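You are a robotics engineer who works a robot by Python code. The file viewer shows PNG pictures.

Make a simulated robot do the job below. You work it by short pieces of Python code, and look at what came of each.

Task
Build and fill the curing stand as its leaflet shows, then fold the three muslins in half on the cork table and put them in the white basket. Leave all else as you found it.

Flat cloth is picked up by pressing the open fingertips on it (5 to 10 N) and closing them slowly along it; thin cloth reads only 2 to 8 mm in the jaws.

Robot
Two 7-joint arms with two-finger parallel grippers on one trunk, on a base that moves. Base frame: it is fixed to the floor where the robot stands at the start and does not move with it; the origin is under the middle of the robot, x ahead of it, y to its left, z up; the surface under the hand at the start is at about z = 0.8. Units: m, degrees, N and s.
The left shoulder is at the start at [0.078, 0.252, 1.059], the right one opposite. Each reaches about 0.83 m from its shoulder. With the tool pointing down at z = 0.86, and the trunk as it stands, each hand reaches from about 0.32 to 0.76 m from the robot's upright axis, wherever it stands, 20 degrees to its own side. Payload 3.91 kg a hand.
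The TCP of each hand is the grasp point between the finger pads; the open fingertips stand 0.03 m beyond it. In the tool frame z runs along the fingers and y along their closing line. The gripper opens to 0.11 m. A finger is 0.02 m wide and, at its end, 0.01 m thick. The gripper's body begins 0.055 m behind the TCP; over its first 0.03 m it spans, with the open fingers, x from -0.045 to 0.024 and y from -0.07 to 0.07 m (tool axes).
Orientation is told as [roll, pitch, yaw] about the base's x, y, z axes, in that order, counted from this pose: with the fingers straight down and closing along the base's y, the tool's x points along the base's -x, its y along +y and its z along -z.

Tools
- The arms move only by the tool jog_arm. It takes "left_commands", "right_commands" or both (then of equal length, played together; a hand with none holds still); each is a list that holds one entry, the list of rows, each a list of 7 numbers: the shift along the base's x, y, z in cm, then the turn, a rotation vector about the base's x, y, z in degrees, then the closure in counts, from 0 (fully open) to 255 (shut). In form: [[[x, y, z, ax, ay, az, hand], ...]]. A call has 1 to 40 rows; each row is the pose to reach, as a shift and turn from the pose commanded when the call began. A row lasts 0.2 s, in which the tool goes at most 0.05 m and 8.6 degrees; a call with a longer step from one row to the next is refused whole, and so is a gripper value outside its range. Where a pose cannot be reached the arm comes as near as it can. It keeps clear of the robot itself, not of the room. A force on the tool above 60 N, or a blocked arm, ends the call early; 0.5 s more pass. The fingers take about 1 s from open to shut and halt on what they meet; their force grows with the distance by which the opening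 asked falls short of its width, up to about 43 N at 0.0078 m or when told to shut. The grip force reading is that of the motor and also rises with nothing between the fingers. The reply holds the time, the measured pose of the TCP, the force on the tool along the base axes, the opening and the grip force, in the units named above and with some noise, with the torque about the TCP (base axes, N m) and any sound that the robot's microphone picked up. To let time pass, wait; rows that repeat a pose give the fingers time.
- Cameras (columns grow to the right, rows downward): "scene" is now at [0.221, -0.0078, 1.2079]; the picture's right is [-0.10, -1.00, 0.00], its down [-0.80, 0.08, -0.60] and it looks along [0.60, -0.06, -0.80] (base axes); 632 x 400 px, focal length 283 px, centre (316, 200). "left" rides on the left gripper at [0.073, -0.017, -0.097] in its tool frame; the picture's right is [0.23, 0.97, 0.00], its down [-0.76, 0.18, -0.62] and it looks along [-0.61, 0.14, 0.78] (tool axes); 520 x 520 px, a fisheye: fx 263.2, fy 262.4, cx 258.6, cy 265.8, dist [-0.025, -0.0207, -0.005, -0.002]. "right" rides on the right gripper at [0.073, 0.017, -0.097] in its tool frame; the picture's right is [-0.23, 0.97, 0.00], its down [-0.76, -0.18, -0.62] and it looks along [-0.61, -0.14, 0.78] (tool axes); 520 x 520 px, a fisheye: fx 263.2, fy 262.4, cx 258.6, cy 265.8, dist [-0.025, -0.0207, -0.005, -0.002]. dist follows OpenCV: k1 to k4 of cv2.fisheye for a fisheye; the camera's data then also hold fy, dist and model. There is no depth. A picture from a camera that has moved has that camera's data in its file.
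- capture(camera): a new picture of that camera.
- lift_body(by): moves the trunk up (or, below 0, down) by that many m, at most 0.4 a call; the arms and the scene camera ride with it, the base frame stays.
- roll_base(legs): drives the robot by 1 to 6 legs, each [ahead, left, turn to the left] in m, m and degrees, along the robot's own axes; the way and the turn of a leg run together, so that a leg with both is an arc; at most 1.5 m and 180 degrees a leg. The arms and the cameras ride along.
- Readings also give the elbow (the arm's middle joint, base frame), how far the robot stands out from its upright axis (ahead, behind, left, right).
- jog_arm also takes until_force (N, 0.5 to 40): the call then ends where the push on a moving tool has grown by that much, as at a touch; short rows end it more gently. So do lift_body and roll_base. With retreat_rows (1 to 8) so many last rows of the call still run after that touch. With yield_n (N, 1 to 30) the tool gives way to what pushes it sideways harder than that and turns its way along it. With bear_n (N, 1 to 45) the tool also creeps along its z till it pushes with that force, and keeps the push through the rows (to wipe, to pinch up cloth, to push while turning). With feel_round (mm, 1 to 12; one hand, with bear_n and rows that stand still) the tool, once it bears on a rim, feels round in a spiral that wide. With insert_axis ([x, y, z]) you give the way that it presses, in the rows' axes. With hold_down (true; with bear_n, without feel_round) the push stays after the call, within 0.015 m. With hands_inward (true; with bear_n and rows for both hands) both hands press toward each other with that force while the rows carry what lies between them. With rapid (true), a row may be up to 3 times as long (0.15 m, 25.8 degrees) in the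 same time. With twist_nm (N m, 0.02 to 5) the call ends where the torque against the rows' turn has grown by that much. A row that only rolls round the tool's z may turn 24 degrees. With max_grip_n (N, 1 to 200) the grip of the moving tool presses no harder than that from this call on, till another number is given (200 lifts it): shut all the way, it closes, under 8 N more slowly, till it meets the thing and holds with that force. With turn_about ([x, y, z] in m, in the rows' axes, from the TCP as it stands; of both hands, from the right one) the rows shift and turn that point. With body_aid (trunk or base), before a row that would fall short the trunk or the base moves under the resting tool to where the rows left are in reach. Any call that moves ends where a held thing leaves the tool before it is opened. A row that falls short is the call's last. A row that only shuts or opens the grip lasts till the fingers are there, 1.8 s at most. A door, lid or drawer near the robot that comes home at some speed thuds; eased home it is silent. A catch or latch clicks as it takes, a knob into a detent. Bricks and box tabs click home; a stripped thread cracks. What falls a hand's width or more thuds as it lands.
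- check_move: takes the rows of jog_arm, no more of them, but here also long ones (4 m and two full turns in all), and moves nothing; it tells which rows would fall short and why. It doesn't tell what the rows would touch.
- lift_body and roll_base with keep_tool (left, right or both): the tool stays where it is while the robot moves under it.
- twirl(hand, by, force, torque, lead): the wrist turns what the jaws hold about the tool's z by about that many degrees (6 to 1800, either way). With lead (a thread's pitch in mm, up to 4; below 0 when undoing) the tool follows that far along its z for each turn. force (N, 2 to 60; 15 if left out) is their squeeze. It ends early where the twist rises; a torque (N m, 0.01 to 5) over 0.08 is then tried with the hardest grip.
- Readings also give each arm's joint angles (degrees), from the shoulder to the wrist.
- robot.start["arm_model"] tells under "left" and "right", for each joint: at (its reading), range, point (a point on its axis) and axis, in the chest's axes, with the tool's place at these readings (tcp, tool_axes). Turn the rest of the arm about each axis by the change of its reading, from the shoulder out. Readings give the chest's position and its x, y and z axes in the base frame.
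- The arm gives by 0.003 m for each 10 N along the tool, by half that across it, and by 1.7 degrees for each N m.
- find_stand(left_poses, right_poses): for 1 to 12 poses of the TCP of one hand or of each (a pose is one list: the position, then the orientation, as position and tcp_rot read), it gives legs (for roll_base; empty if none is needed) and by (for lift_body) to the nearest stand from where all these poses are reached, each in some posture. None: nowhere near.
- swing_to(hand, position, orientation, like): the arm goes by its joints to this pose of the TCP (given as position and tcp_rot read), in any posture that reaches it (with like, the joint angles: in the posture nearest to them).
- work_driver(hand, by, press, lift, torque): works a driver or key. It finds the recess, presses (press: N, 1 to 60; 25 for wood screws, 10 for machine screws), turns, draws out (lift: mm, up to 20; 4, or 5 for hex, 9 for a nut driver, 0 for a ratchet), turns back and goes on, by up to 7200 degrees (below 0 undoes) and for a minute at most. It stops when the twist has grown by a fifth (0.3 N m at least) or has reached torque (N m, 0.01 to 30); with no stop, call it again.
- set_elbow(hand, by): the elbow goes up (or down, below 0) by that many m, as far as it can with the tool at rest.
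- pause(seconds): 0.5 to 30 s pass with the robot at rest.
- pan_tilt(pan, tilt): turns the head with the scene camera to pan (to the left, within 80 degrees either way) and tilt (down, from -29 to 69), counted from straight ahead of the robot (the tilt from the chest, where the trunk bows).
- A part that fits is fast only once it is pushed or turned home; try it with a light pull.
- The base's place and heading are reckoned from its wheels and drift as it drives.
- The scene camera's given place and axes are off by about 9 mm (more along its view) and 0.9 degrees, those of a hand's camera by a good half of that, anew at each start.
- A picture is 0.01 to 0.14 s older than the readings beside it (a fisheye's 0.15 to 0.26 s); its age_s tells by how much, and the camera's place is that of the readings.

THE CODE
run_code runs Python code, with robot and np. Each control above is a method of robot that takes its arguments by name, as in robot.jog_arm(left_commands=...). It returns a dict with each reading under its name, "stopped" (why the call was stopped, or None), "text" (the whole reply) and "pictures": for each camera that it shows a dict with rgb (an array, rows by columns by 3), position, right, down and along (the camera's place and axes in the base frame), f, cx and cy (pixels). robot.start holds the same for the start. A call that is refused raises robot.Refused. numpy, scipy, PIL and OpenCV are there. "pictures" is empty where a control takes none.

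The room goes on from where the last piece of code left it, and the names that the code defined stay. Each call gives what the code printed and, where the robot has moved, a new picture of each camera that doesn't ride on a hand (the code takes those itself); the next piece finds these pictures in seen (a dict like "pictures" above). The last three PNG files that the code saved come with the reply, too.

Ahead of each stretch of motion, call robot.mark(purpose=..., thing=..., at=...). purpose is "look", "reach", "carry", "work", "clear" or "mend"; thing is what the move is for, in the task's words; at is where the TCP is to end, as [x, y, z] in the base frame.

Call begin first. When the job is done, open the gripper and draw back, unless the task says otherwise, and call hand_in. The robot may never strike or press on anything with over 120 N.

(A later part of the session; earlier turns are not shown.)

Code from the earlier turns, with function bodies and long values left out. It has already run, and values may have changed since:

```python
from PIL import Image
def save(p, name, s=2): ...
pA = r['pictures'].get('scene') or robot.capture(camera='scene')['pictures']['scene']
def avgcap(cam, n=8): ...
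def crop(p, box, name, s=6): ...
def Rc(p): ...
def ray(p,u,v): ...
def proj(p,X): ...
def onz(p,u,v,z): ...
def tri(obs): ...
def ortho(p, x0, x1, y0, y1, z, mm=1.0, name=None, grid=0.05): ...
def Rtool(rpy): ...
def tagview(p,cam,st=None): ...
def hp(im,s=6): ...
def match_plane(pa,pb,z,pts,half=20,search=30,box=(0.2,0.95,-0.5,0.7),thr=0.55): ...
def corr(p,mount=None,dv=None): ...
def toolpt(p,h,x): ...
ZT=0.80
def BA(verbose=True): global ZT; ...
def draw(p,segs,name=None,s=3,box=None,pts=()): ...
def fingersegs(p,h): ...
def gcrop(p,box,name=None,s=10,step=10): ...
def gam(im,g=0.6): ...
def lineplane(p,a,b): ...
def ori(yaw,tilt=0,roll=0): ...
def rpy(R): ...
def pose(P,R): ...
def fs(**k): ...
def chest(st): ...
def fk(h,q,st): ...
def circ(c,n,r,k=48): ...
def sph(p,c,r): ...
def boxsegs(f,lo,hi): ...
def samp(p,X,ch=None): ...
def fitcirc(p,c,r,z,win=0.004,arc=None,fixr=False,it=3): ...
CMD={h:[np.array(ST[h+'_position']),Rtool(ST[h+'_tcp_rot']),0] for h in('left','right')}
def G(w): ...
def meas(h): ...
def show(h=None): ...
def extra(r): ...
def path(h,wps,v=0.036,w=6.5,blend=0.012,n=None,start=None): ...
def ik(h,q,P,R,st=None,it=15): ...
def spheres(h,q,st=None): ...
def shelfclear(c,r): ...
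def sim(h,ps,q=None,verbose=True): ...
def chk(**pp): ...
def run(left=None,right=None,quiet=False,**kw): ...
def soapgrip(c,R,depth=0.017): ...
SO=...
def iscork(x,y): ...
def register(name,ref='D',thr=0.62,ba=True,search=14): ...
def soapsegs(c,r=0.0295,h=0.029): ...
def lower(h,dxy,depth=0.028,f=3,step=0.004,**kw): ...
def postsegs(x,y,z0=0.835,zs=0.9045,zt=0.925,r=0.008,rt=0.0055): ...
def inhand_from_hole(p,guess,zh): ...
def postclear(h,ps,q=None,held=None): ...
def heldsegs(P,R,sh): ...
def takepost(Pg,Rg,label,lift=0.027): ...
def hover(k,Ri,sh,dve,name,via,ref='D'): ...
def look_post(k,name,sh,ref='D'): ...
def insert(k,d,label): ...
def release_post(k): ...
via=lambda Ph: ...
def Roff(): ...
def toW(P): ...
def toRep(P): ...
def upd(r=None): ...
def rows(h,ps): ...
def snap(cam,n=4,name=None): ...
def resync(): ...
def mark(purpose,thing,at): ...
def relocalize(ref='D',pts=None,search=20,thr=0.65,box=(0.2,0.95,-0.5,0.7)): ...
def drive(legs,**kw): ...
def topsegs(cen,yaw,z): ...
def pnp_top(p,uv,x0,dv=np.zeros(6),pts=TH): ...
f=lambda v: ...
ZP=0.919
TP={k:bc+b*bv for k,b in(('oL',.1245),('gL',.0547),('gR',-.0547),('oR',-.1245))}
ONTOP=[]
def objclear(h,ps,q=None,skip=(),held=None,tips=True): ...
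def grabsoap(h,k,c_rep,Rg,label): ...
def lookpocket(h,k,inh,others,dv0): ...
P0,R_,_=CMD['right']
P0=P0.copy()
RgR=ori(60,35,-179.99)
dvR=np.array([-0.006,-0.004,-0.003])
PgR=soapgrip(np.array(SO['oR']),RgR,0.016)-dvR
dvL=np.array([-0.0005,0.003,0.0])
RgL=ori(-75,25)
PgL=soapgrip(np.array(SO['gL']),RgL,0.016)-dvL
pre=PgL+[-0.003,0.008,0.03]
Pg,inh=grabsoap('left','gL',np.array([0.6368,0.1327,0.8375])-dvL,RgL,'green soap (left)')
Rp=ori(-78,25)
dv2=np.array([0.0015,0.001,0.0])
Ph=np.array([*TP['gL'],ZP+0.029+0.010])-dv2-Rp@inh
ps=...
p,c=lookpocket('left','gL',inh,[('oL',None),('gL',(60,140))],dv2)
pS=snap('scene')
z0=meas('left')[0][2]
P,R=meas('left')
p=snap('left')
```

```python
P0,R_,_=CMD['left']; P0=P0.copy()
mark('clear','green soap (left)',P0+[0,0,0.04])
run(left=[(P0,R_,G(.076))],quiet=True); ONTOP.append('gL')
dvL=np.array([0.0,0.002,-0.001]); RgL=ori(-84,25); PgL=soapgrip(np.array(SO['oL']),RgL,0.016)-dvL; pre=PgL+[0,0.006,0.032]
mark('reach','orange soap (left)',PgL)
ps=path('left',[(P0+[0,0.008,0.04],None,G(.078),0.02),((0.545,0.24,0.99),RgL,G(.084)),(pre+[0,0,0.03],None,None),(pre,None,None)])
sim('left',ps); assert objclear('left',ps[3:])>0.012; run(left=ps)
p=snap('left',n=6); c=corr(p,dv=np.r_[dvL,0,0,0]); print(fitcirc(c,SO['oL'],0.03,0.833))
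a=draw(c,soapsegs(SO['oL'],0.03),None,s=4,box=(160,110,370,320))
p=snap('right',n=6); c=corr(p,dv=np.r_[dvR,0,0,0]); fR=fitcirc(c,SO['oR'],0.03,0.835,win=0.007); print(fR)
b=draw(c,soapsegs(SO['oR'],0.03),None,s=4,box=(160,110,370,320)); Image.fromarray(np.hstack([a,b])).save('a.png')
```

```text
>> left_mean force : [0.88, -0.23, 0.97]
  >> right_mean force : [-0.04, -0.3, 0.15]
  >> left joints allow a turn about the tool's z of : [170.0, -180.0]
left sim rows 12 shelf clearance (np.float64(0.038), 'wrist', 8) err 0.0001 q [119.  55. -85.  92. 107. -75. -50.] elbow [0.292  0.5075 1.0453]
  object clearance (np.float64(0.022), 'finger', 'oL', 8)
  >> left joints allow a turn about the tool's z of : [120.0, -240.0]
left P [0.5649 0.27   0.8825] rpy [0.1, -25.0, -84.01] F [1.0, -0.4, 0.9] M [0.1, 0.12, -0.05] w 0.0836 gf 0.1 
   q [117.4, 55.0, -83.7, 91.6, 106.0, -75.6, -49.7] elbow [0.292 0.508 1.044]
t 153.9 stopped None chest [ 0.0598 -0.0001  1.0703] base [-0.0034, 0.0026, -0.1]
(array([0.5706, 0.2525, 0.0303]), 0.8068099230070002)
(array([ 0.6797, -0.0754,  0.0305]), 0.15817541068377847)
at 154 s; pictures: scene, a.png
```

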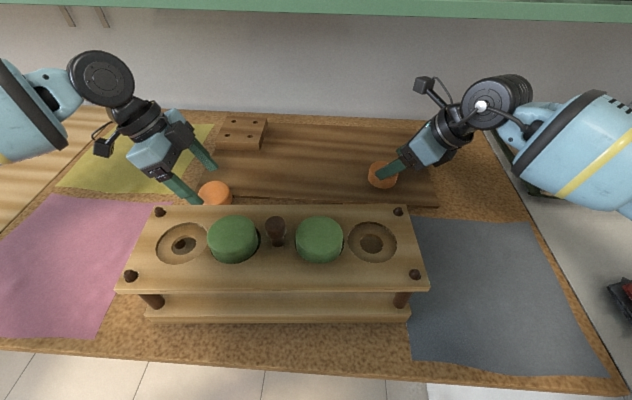

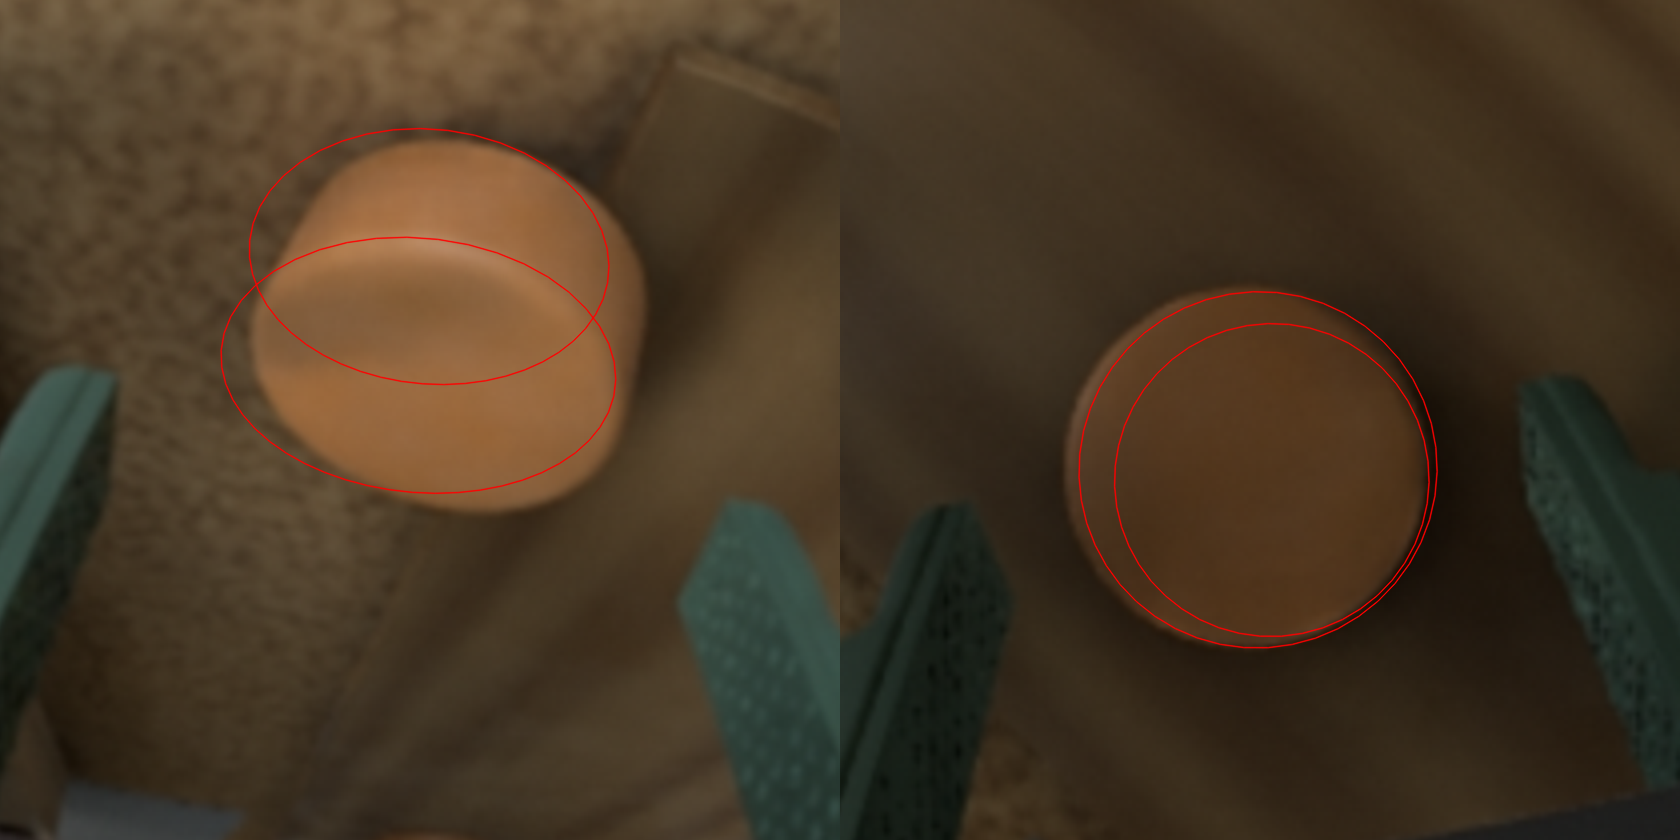

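```python
Pg,inh=grabsoap('right','oR',np.array([0.6797,-0.0757,0.8368])-dvR,RgR,'orange soap (right)')
Rp=ori(80,35,-179.99); dv2=np.array([-0.0012,-0.003,-0.002])
Ph=np.array([*TP['oR'],ZP+0.029+0.010])-dv2-Rp@inh
mark('carry','orange soap to the outer right pocket of the top',Ph-[0,0,0.017])
ps=path('right',[(Pg+[-0.01,0,0.03],None,None,0.025),((0.60,-0.075,0.925),None,None),((0.555,-0.06,0.985),Rp,None),(Ph+[0.01,-0.002,0.012],None,None),(Ph,None,None,0.02)])
sim('right',ps); assert objclear('right',ps[2:-3],held=inh)>0.008; run(right=ps)
p,c=lookpocket('right','oR',inh,[('oL',None)],dv2)
for o in('gR','gL'): print(o,(fitcirc(c,TP[o],0.03,0.940,win=0.004)[0][:2]-TP[o])*1000,(fitcirc(corr(snap('scene')),TP[o],0.03,0.940,win=0.004)[0][:2]-TP[o])*1000)
pS=snap('scene'); draw(corr(pS),soapsegs(meas('right')[0]+meas('right')[1]@inh+dv2,0.03)+[circ((*TP[o],ZP),(0,0,1),0.0323) for o in TP],'b.png',s=6,box=(170,190,440,290));
```

```text
>> right joints allow a turn about the tool's z of : [190.0, -150.0]
right P [ 0.6777 -0.0854  0.854 ] rpy [-0.0, 35.1, -119.71] F [0.2, -0.1, 0.3] M [-0.03, 0.02, 0.01] w 0.0581 gf 16.8 
   q [110.3, 26.2, -77.9, 71.8, -91.6, 59.4, -19.0] elbow [ 0.382 -0.373  1.   ]
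t 156.3 stopped None chest [ 0.0599 -0.0001  1.0702] base [-0.0034, 0.0026, -0.1]
right sim rows 12 shelf clearance (np.float64(0.046), 'cam', 4) err 0.0001 q [119.  41. -73. 122. -85.  69.   2.] elbow [ 0.3474 -0.4481  1.0536]
  object clearance (np.float64(0.015), 'held', 'FR', 6)
  >> right joints allow a turn about the tool's z of : [170.0, -170.0]
right P [ 0.4383 -0.0505  0.974 ] rpy [-0.1, 34.8, -99.71] F [0.0, 0.2, -0.7] M [-0.04, 0.01, 0.0] w 0.0577 gf 15.8 
   q [119.4, 40.7, -72.6, 122.0, -84.5, 69.4, 1.4] elbow [ 0.348 -0.447  1.051]
t 159.1 stopped None chest [ 0.0604 -0.0001  1.0679] base [-0.0034, 0.0026, -0.1]
 pocket oL [-0.171  -0.6824] r 0.0324 res 0.29
 held soap model-target [-0.5497  0.1009] seen-target [-1.0645 -0.1872] r 0.0303 0.12
gR [-1.8238 -0.7989] [-1.3384 -0.8389]
gL [-0.443   0.8167] [0.4402 0.9183]
at 159 s; pictures: scene, a.png, b.png
```

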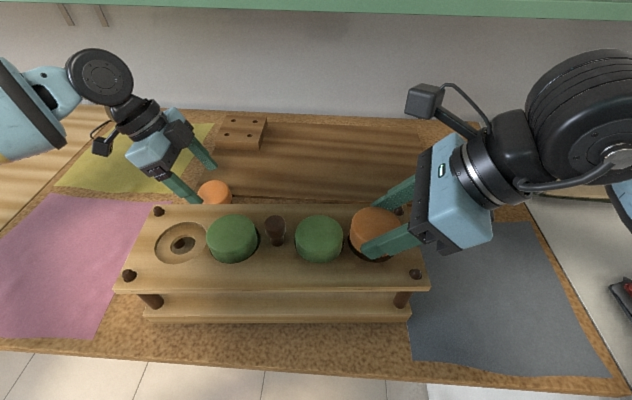

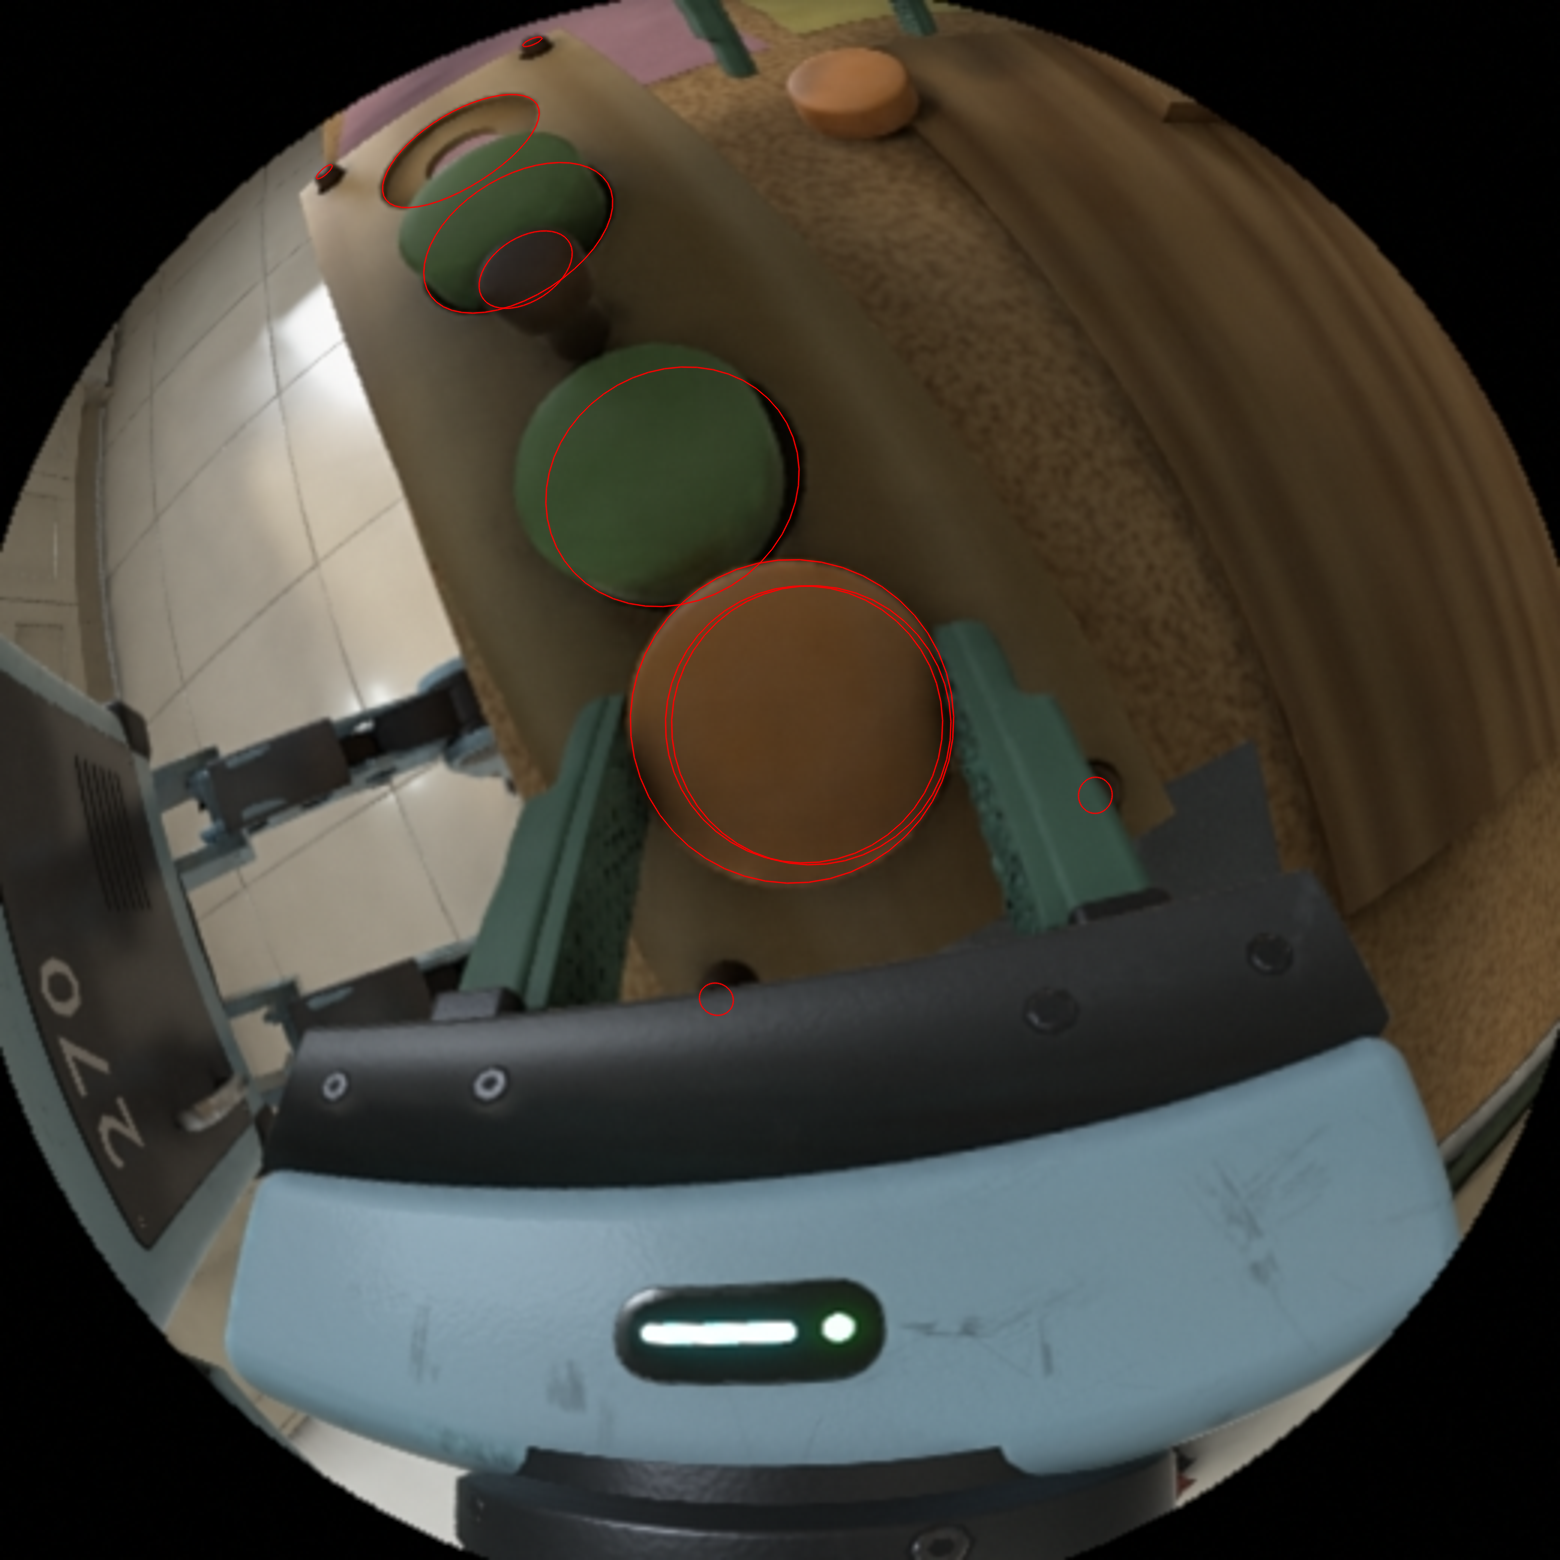

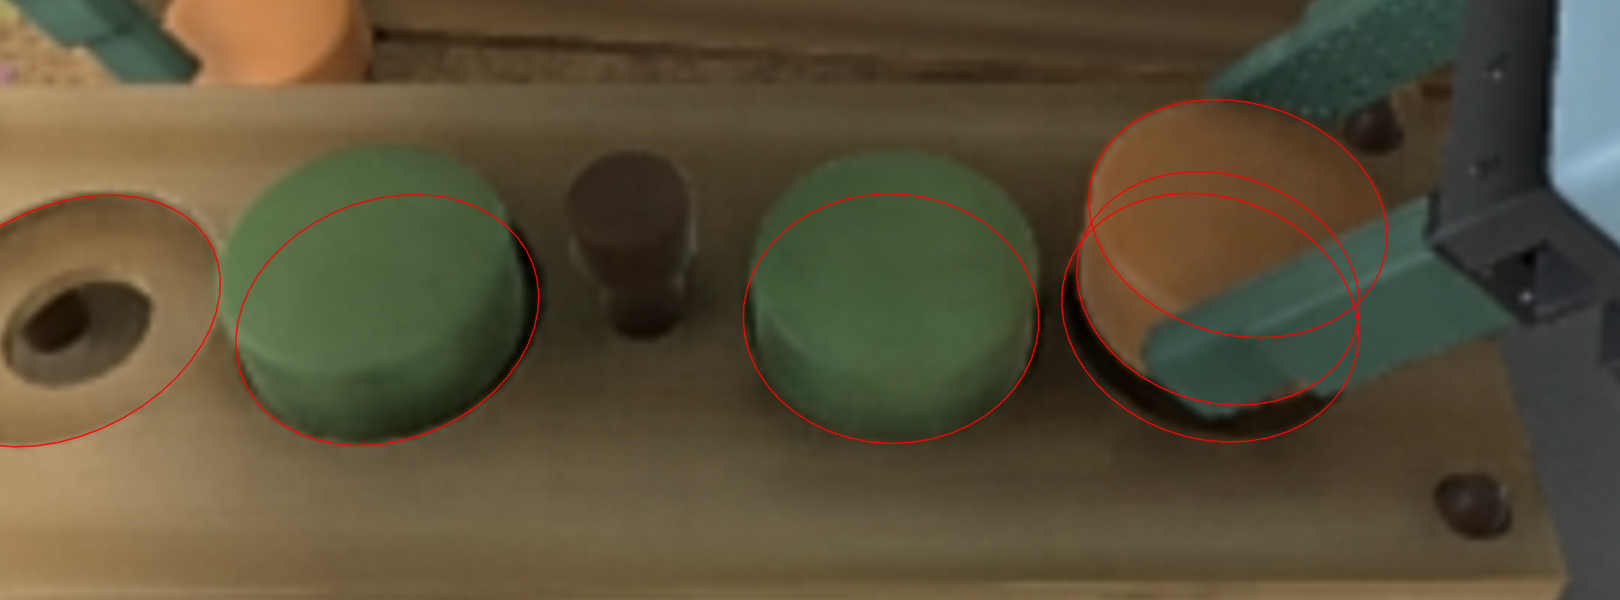

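```python
z0=meas('right')[0][2]
r=lower('right',(0.0016,-0.0005),depth=0.024,f=3.5)
P,R=meas('right'); print('sank',z0-P[2],'soap top',(P+R@inh+dv2)[2])
```

```text
>> right joints allow a turn about the tool's z of : [170.0, -170.0]
  >> stopped in row 6 (right hand) : the force on the tool changed by as much as was asked; the commanded pose now lies on the row's line, as far along as the tool got
right P [ 0.4405 -0.0514  0.9567] rpy [0.0, 34.9, -99.61] F [-0.2, -0.2, 0.2] M [0.01, -0.03, 0.0] w 0.0577 gf 16.2 
   q [117.3, 41.1, -73.6, 122.3, -86.7, 68.2, 0.7] elbow [ 0.347 -0.449  1.041]
t 160.9 stopped stopped in row 6 (right hand): the force on the tool changed by as much as was asked; the commanded pose now lies on the row's line, as far along as the tool got chest [ 0.0603 -0.0001  1.0679] base [-0.0034, 0.0026, -0.1]
sank 0.017299999999999982 soap top 0.9404448276902274
at 161 s; pictures: scene
```

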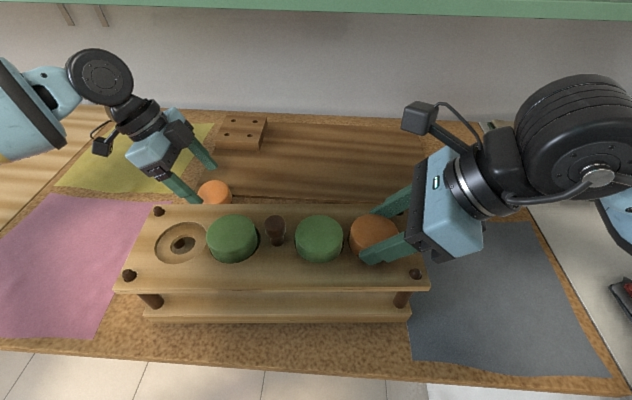

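```python
P0,R_,_=CMD['right']; P0=P0.copy()
mark('clear','orange soap (right)',(0.46,-0.22,1.0))
run(right=[(P0,R_,G(.074))],quiet=True); ONTOP.append('oR')
ps=path('right',[(P0+[0,-0.012,0.042],None,G(.076),0.02),((0.46,-0.22,1.0),ori(85,20,-179.99),G(.09))]); sim('right',ps); run(right=ps)
pblue=snap('right',n=8,name='r7')
Pg,inh=grabsoap('left','oL',np.array([0.5705,0.253,0.8335])-dvL,RgL,'orange soap (left)')
inh=inh+RgL.T@np.array([0,0,0.002])
Rp=ori(-80,25); dv2=np.array([0.001,0.0015,0.0])
Ph=np.array([*TP['oL'],ZP+0.029+0.010])-dv2-Rp@inh
mark('carry','orange soap to the outer left pocket of the top',Ph-[0,0,0.017])
ps=path('left',[(Pg+[-0.004,0,0.04],None,None,0.025),((0.53,0.25,0.985),Rp,None),(Ph+[0.01,0,0.012],None,None),(Ph,None,None,0.02)])
sim('left',ps); assert objclear('left',ps[2:-3],held=inh)>0.008; run(left=ps)
p,c=lookpocket('left','oL',inh,[('oL',(50,150))],dv2)
pS=snap('scene'); draw(corr(pS),soapsegs(meas('left')[0]+meas('left')[1]@inh+dv2,0.03)+[circ((*TP[o],ZP),(0,0,1),0.0323) for o in TP],'b.png',s=6,box=(120,190,410,290));
```

```text
>> left_mean force : [0.97, -0.1, 1.09]
  >> right_mean force : [-0.2, 0.11, 0.12]
  >> right joints allow a turn about the tool's z of : [170.0, -170.0]
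right sim rows 9 shelf clearance (np.float64(0.138), 'body', 8) err 0.0001 q [124.  57. -70. 114. -71.  91. -24.] elbow [ 0.2805 -0.5167  1.0723]
  >> right joints allow a turn about the tool's z of : [200.0, -150.0]
right P [ 0.46   -0.2205  0.9995] rpy [-0.1, 20.1, -95.31] F [0.0, 0.0, -0.1] M [0.03, 0.0, 0.0] w 0.091 gf 0.0 
   q [122.4, 57.3, -68.6, 114.6, -72.0, 91.2, -24.3] elbow [ 0.28  -0.517  1.071]
t 163.9 stopped None chest [ 0.0598 -0.      1.0709] base [-0.0034, 0.0026, -0.1]
  >> left joints allow a turn about the tool's z of : [120.0, -240.0]
left P [0.5689 0.2628 0.8511] rpy [0.1, -25.1, -84.01] F [0.2, 0.2, 3.6] M [0.08, 0.06, -0.06] w 0.0596 gf 15.2 
   q [113.9, 53.6, -84.1, 90.6, 104.0, -72.4, -50.4] elbow [0.296 0.503 1.031]
t 166.1 stopped None chest [ 0.0596 -0.0001  1.0709] base [-0.0034, 0.0026, -0.1]
left sim rows 11 shelf clearance (np.float64(0.047), 'wrist', 2) err 0.0001 q [127.  69. -78. 130. 109. -77. -17.] elbow [0.2236 0.5514 1.0788]
  object clearance (np.float64(0.019), 'held', 'FL', 5)
  >> left joints allow a turn about the tool's z of : [150.0, -190.0]
left P [0.4001 0.219  0.973 ] rpy [0.1, -24.9, -80.11] F [1.0, -0.4, 0.1] M [0.11, 0.13, -0.05] w 0.0577 gf 16.3 
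   q [128.1, 68.8, -78.1, 130.3, 109.9, -77.7, -17.0] elbow [0.224 0.552 1.077]
t 168.6 stopped None chest [ 0.0605 -0.      1.0675] base [-0.0034, 0.0026, -0.1]
 pocket oL [-0.6977 -0.5427] r 0.0323 res 0.15
 held soap model-target [-0.1469  0.5357] seen-target [1.3949 2.9489] r 0.0293 0.8
at 169 s; pictures: scene, a.png, b.png
```

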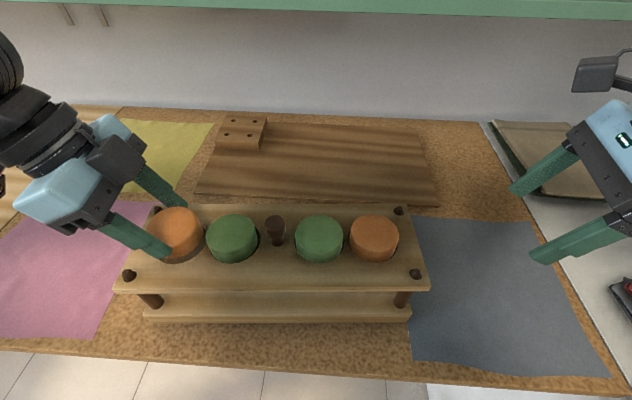

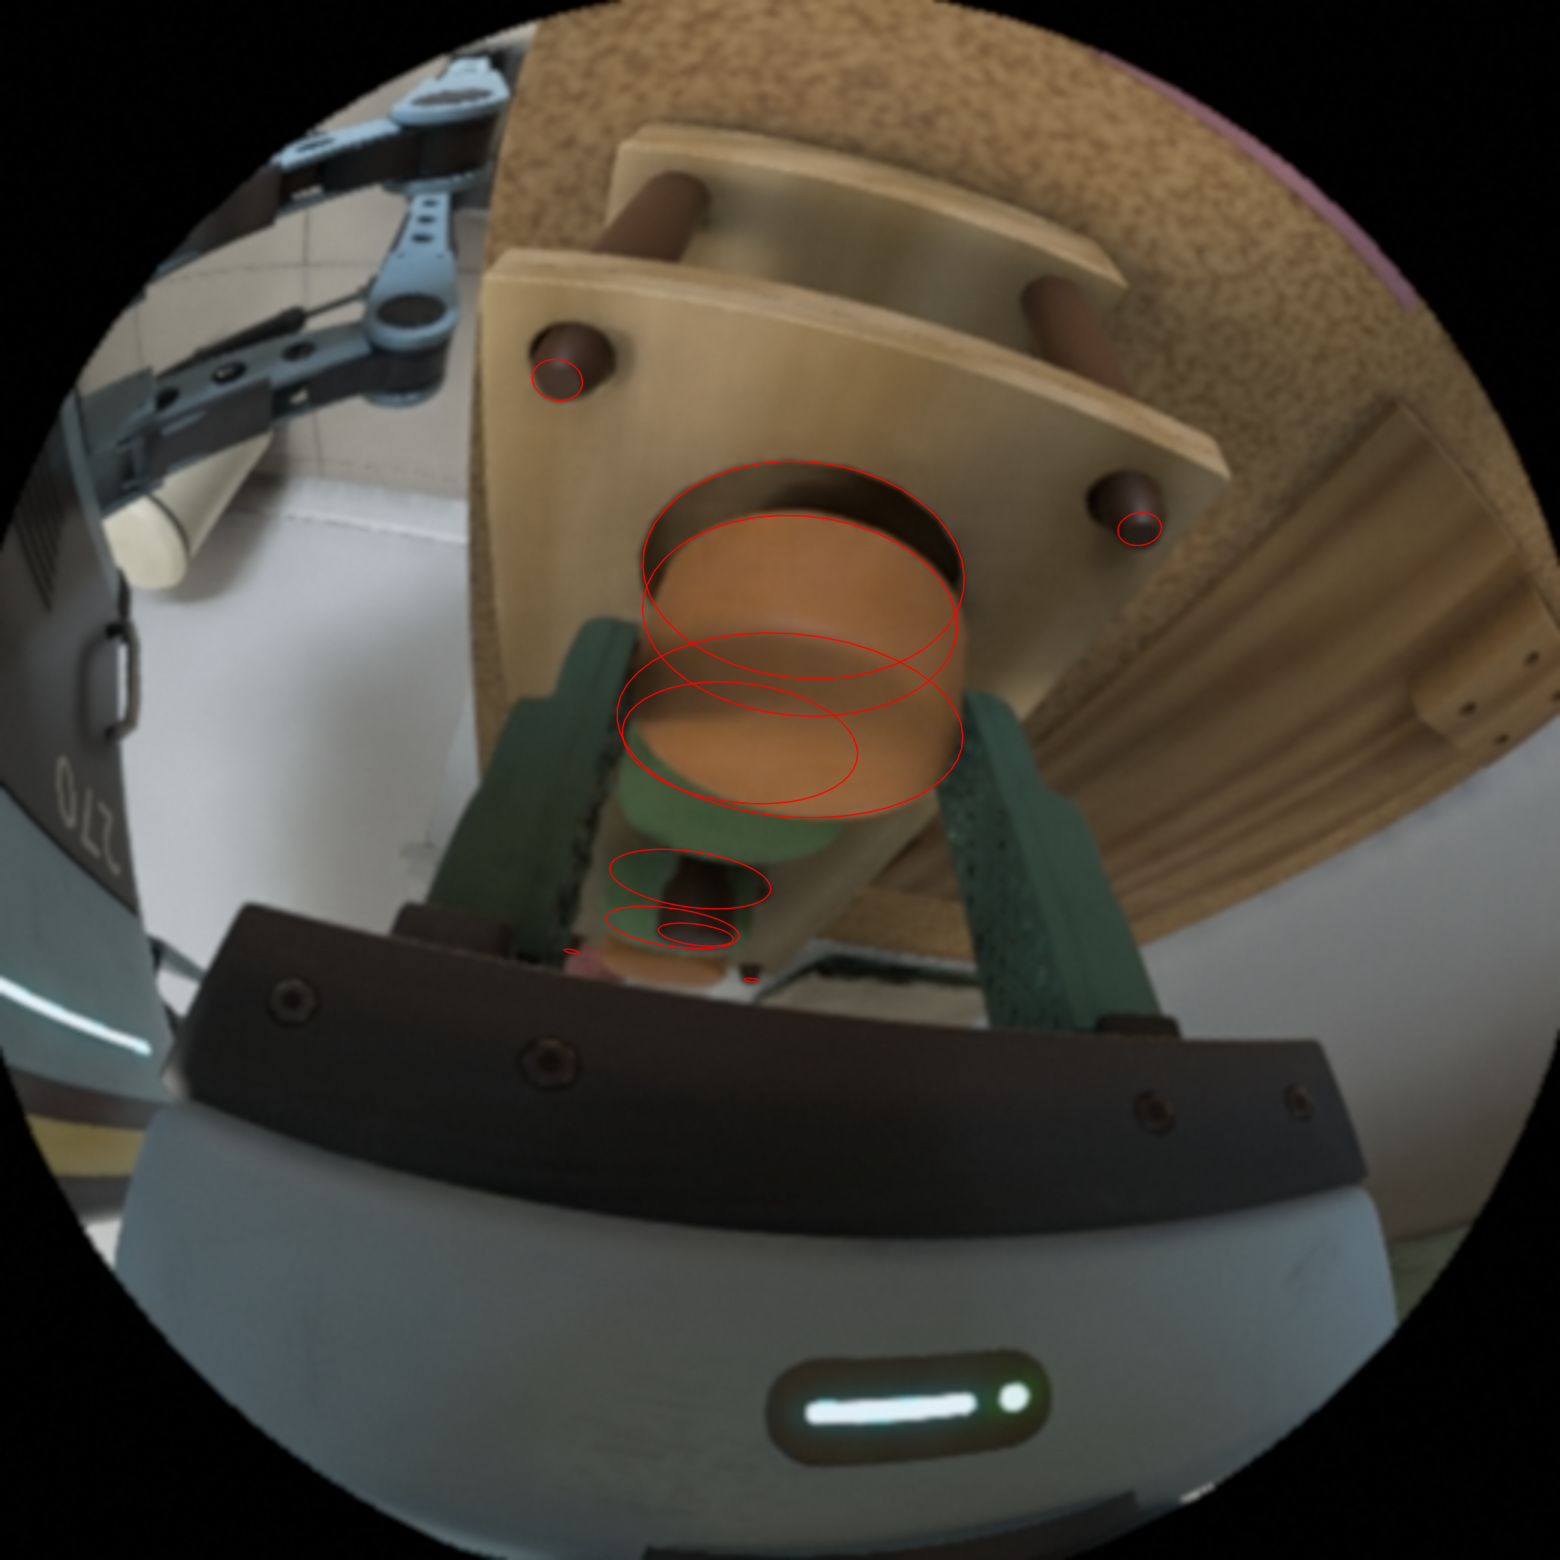

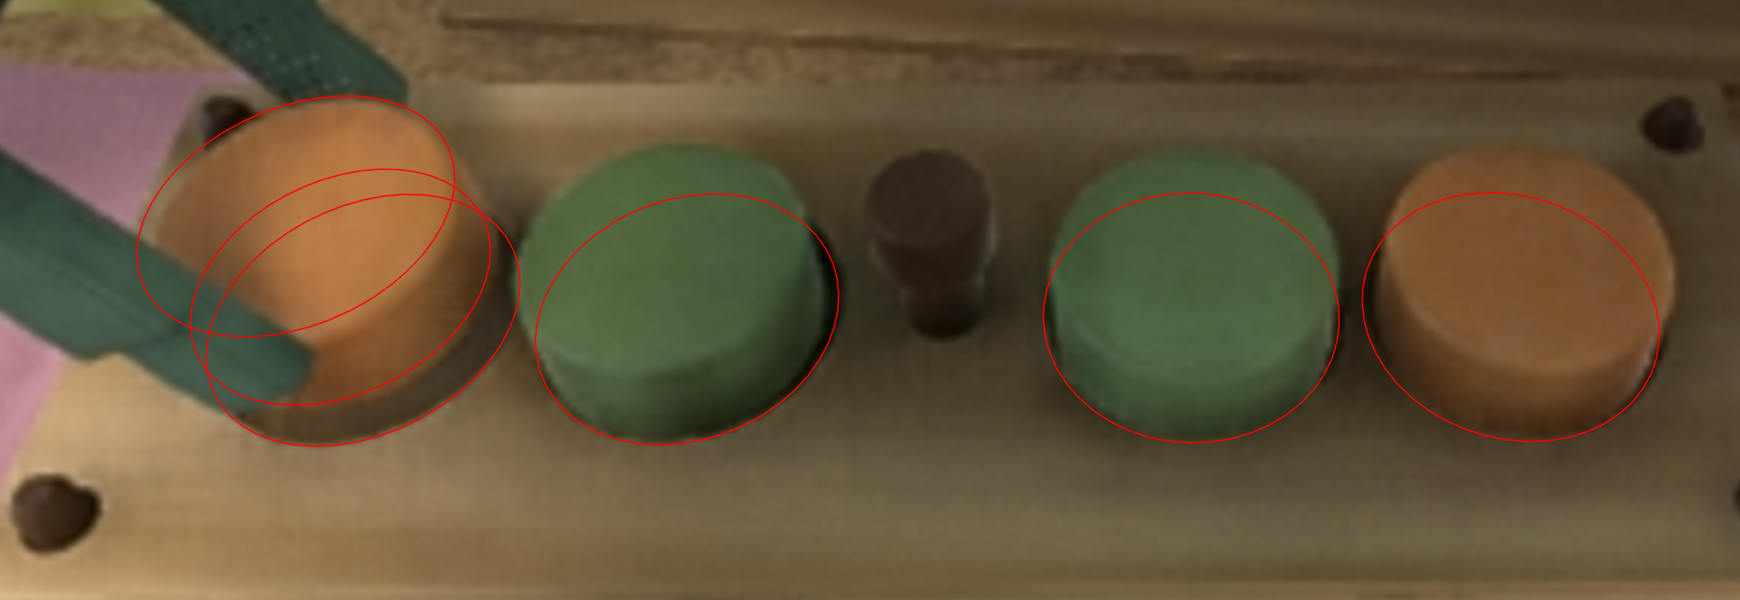

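```python
z0=meas('left')[0][2]
r=lower('left',(-0.0015,-0.0008),depth=0.024,f=3.5)
P,R=meas('left'); print('sank',z0-P[2],'soap top',(P+R@inh+dv2)[2])
p=snap('left'); Image.fromarray(gam(gcrop(p,(180,140,350,300),s=5),0.7)).save('a.png')
register('r7',ba=False,search=18); BA(False); cb=corr(pblue); print(pblue['dv'])
save(pblue,'b.png',3); ortho(cb,0.28,0.66,-0.40,0.0,ZT,0.4,'c.png',grid=0.02);
```

```text
>> left joints allow a turn about the tool's z of : [150.0, -190.0]
  >> stopped in row 5 (left hand) : the force on the tool changed by as much as was asked; the commanded pose now lies on the row's line, as far along as the tool got
left P [0.3982 0.2184 0.9626] rpy [0.1, -24.9, -80.11] F [0.9, -0.3, 0.4] M [0.12, 0.12, -0.04] w 0.0573 gf 15.2 
   q [126.6, 69.1, -78.4, 131.2, 108.4, -76.6, -17.0] elbow [0.223 0.553 1.073]
t 170.0 stopped stopped in row 5 (left hand): the force on the tool changed by as much as was asked; the commanded pose now lies on the row's line, as far along as the tool got chest [ 0.0604 -0.      1.0675] base [-0.0034, 0.0026, -0.1]
sank 0.010399999999999965 soap top 0.947957880995341
r7 matches 18 median shift mm [4.  4.6]
[-0.0012 -0.0023 -0.0021 -0.0022  0.0064 -0.0034]
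at 170 s; pictures: scene, a.png, b.png, c.png
```

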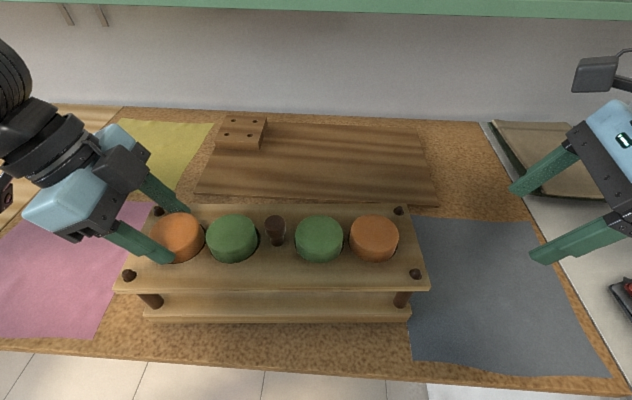

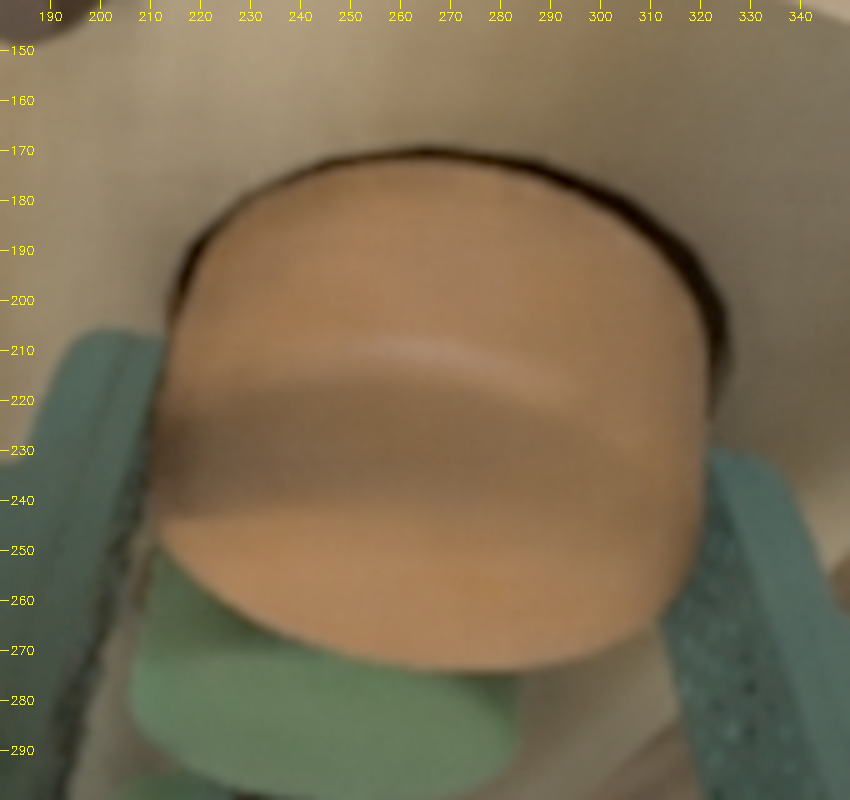

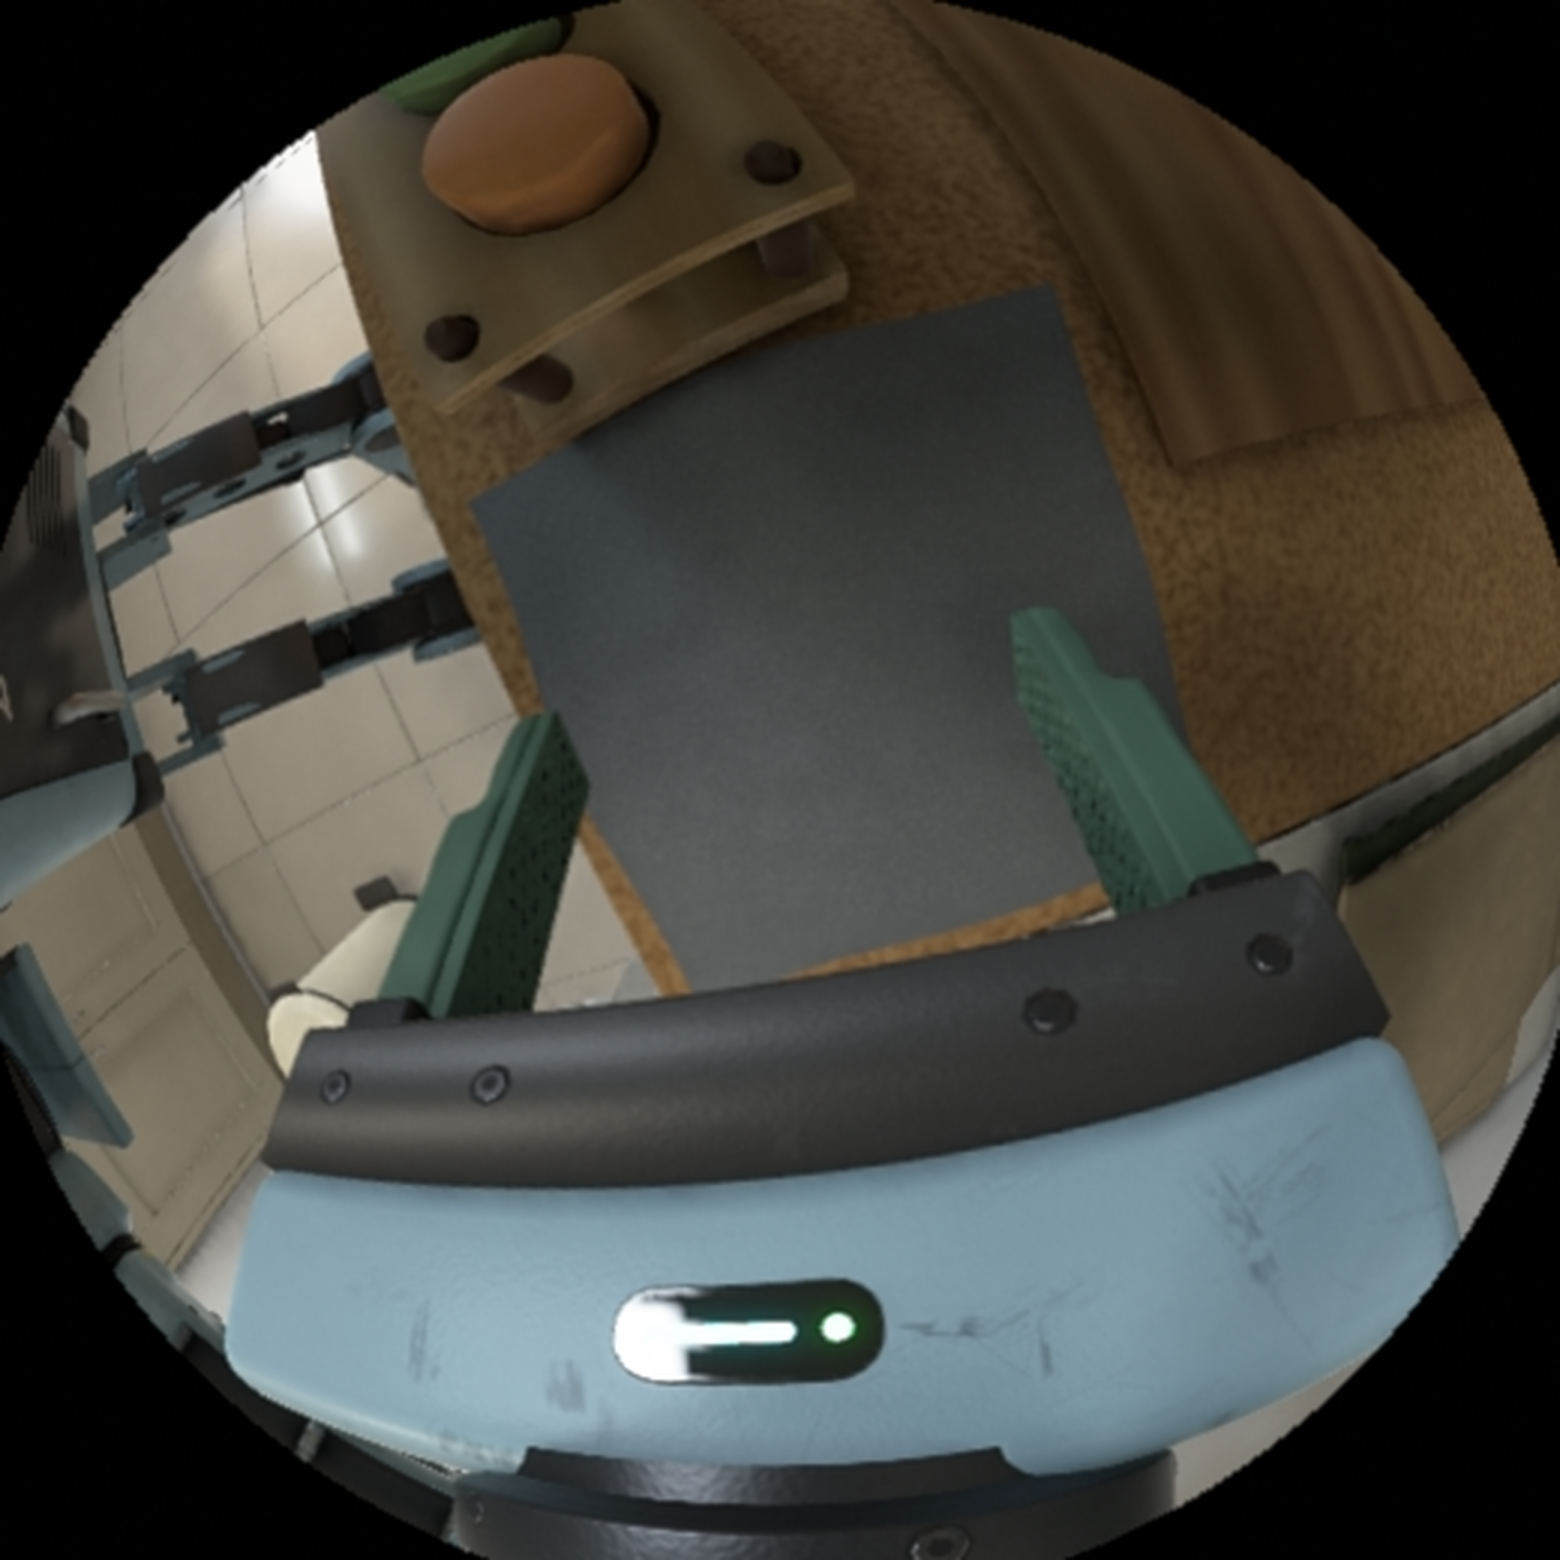

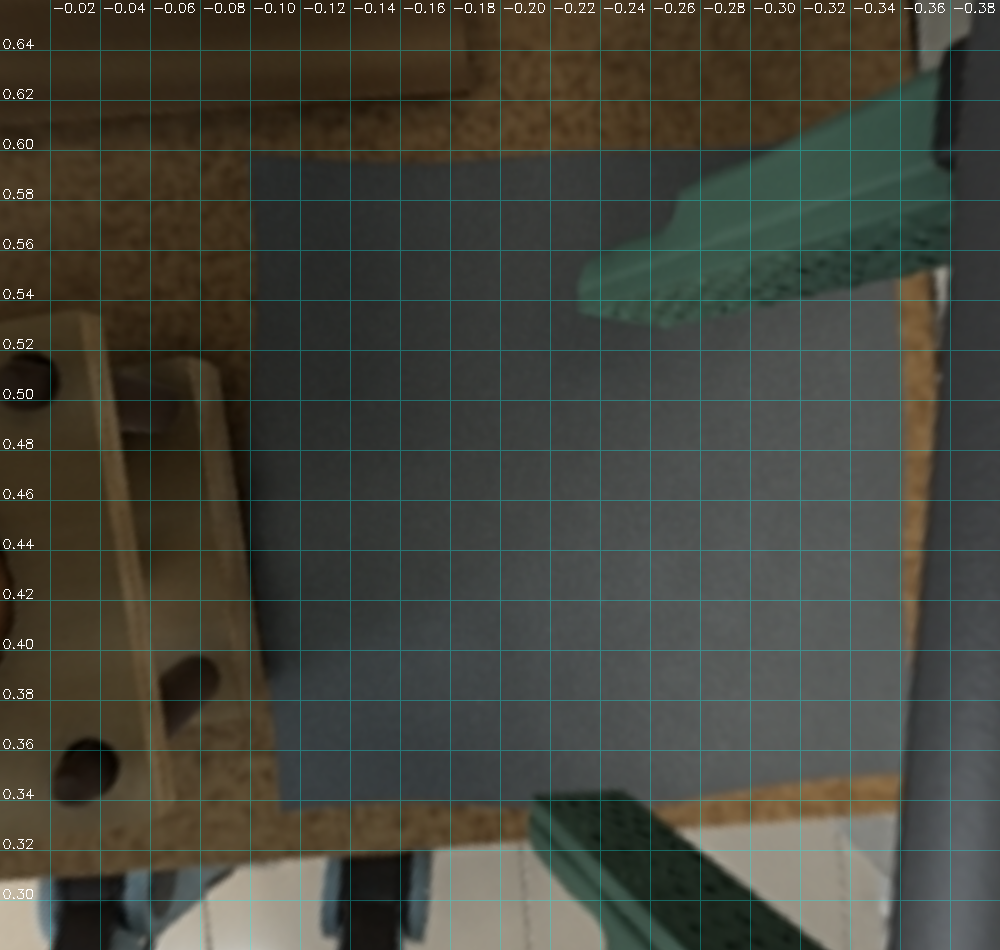

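```python
r=lower('left',(0.0007,0.0019),depth=0.012,step=0.003,f=3.5)
P,R=meas('left'); print('sank',z0-P[2],'soap top',(P+R@inh+dv2)[2])
p=snap('left'); Image.fromarray(gam(gcrop(p,(180,140,350,300),s=5),0.7)).save('a.png')
```

```text
>> left joints allow a turn about the tool's z of : [150.0, -190.0]
  >> stopped in row 3 (left hand) : the force on the tool changed by as much as was asked; the commanded pose now lies on the row's line, as far along as the tool got
left P [0.3992 0.2199 0.9599] rpy [0.1, -24.9, -80.01] F [1.1, -0.7, 0.0] M [0.15, 0.14, -0.05] w 0.0573 gf 16.9 
   q [126.0, 69.4, -78.4, 131.1, 108.1, -76.5, -17.4] elbow [0.222 0.553 1.072]
t 171.2 stopped stopped in row 3 (left hand): the force on the tool changed by as much as was asked; the commanded pose now lies on the row's line, as far along as the tool got chest [ 0.0604 -0.      1.0675] base [-0.0034, 0.0026, -0.1]
sank 0.0131 soap top 0.9452578809953409
at 171 s; pictures: scene, a.png
```

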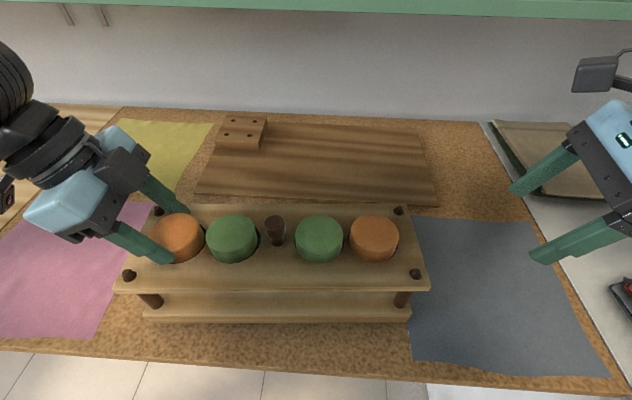

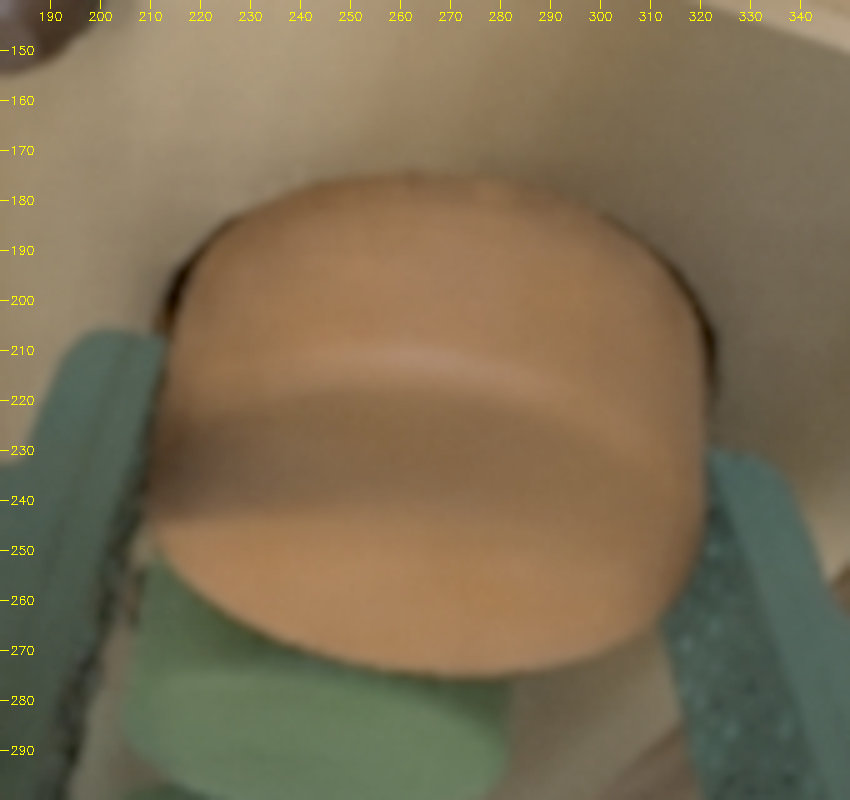

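```python
P0,R_,_=CMD['left']; P0=P0.copy()
mark('clear','orange soap (left)',P0+[0,0.02,0.06])
run(left=[(P0,R_,G(.074))],quiet=True); ONTOP.append('oL')
run(left=path('left',[(P0+[0,0.02,0.06],ori(-70,18),G(.076),0.025)]))
pS=snap('scene',n=8,name='I'); cS=corr(pS); pL=snap('left',n=6)
for o in TP: print(o,(fitcirc(cS,TP[o],0.03,0.940,win=0.004)[0][:2]-TP[o])*1000)
gcrop(pS,(105,190,440,330),'a.png',s=5); save(pL,'b.png',3)
ortho(corr(pA),0.22,0.92,0.28,0.72,ZT,0.6,'c.png',grid=0.05);
```

```text
>> left_mean force : [1.07, -0.58, 0.67]
  >> right_mean force : [-0.12, -0.08, 0.06]
  >> left joints allow a turn about the tool's z of : [150.0, -190.0]
  >> left joints allow a turn about the tool's z of : [170.0, -180.0]
left P [0.3989 0.2406 1.02  ] rpy [0.1, -18.3, -69.91] F [0.7, -0.5, 0.4] M [0.07, 0.08, -0.02] w 0.0744 gf 0.0 
   q [134.2, 66.8, -74.1, 127.8, 112.2, -89.5, -4.8] elbow [0.23  0.547 1.097]
t 173.2 stopped None chest [ 0.0603 -0.      1.0676] base [-0.0034, 0.0026, -0.1]
oL [0.2429 1.4754]
gL [0.5579 1.7872]
gR [-1.3091 -0.3695]
oR [ 0.3597 -0.7757]
at 173 s; pictures: scene, a.png, b.png, c.png
```

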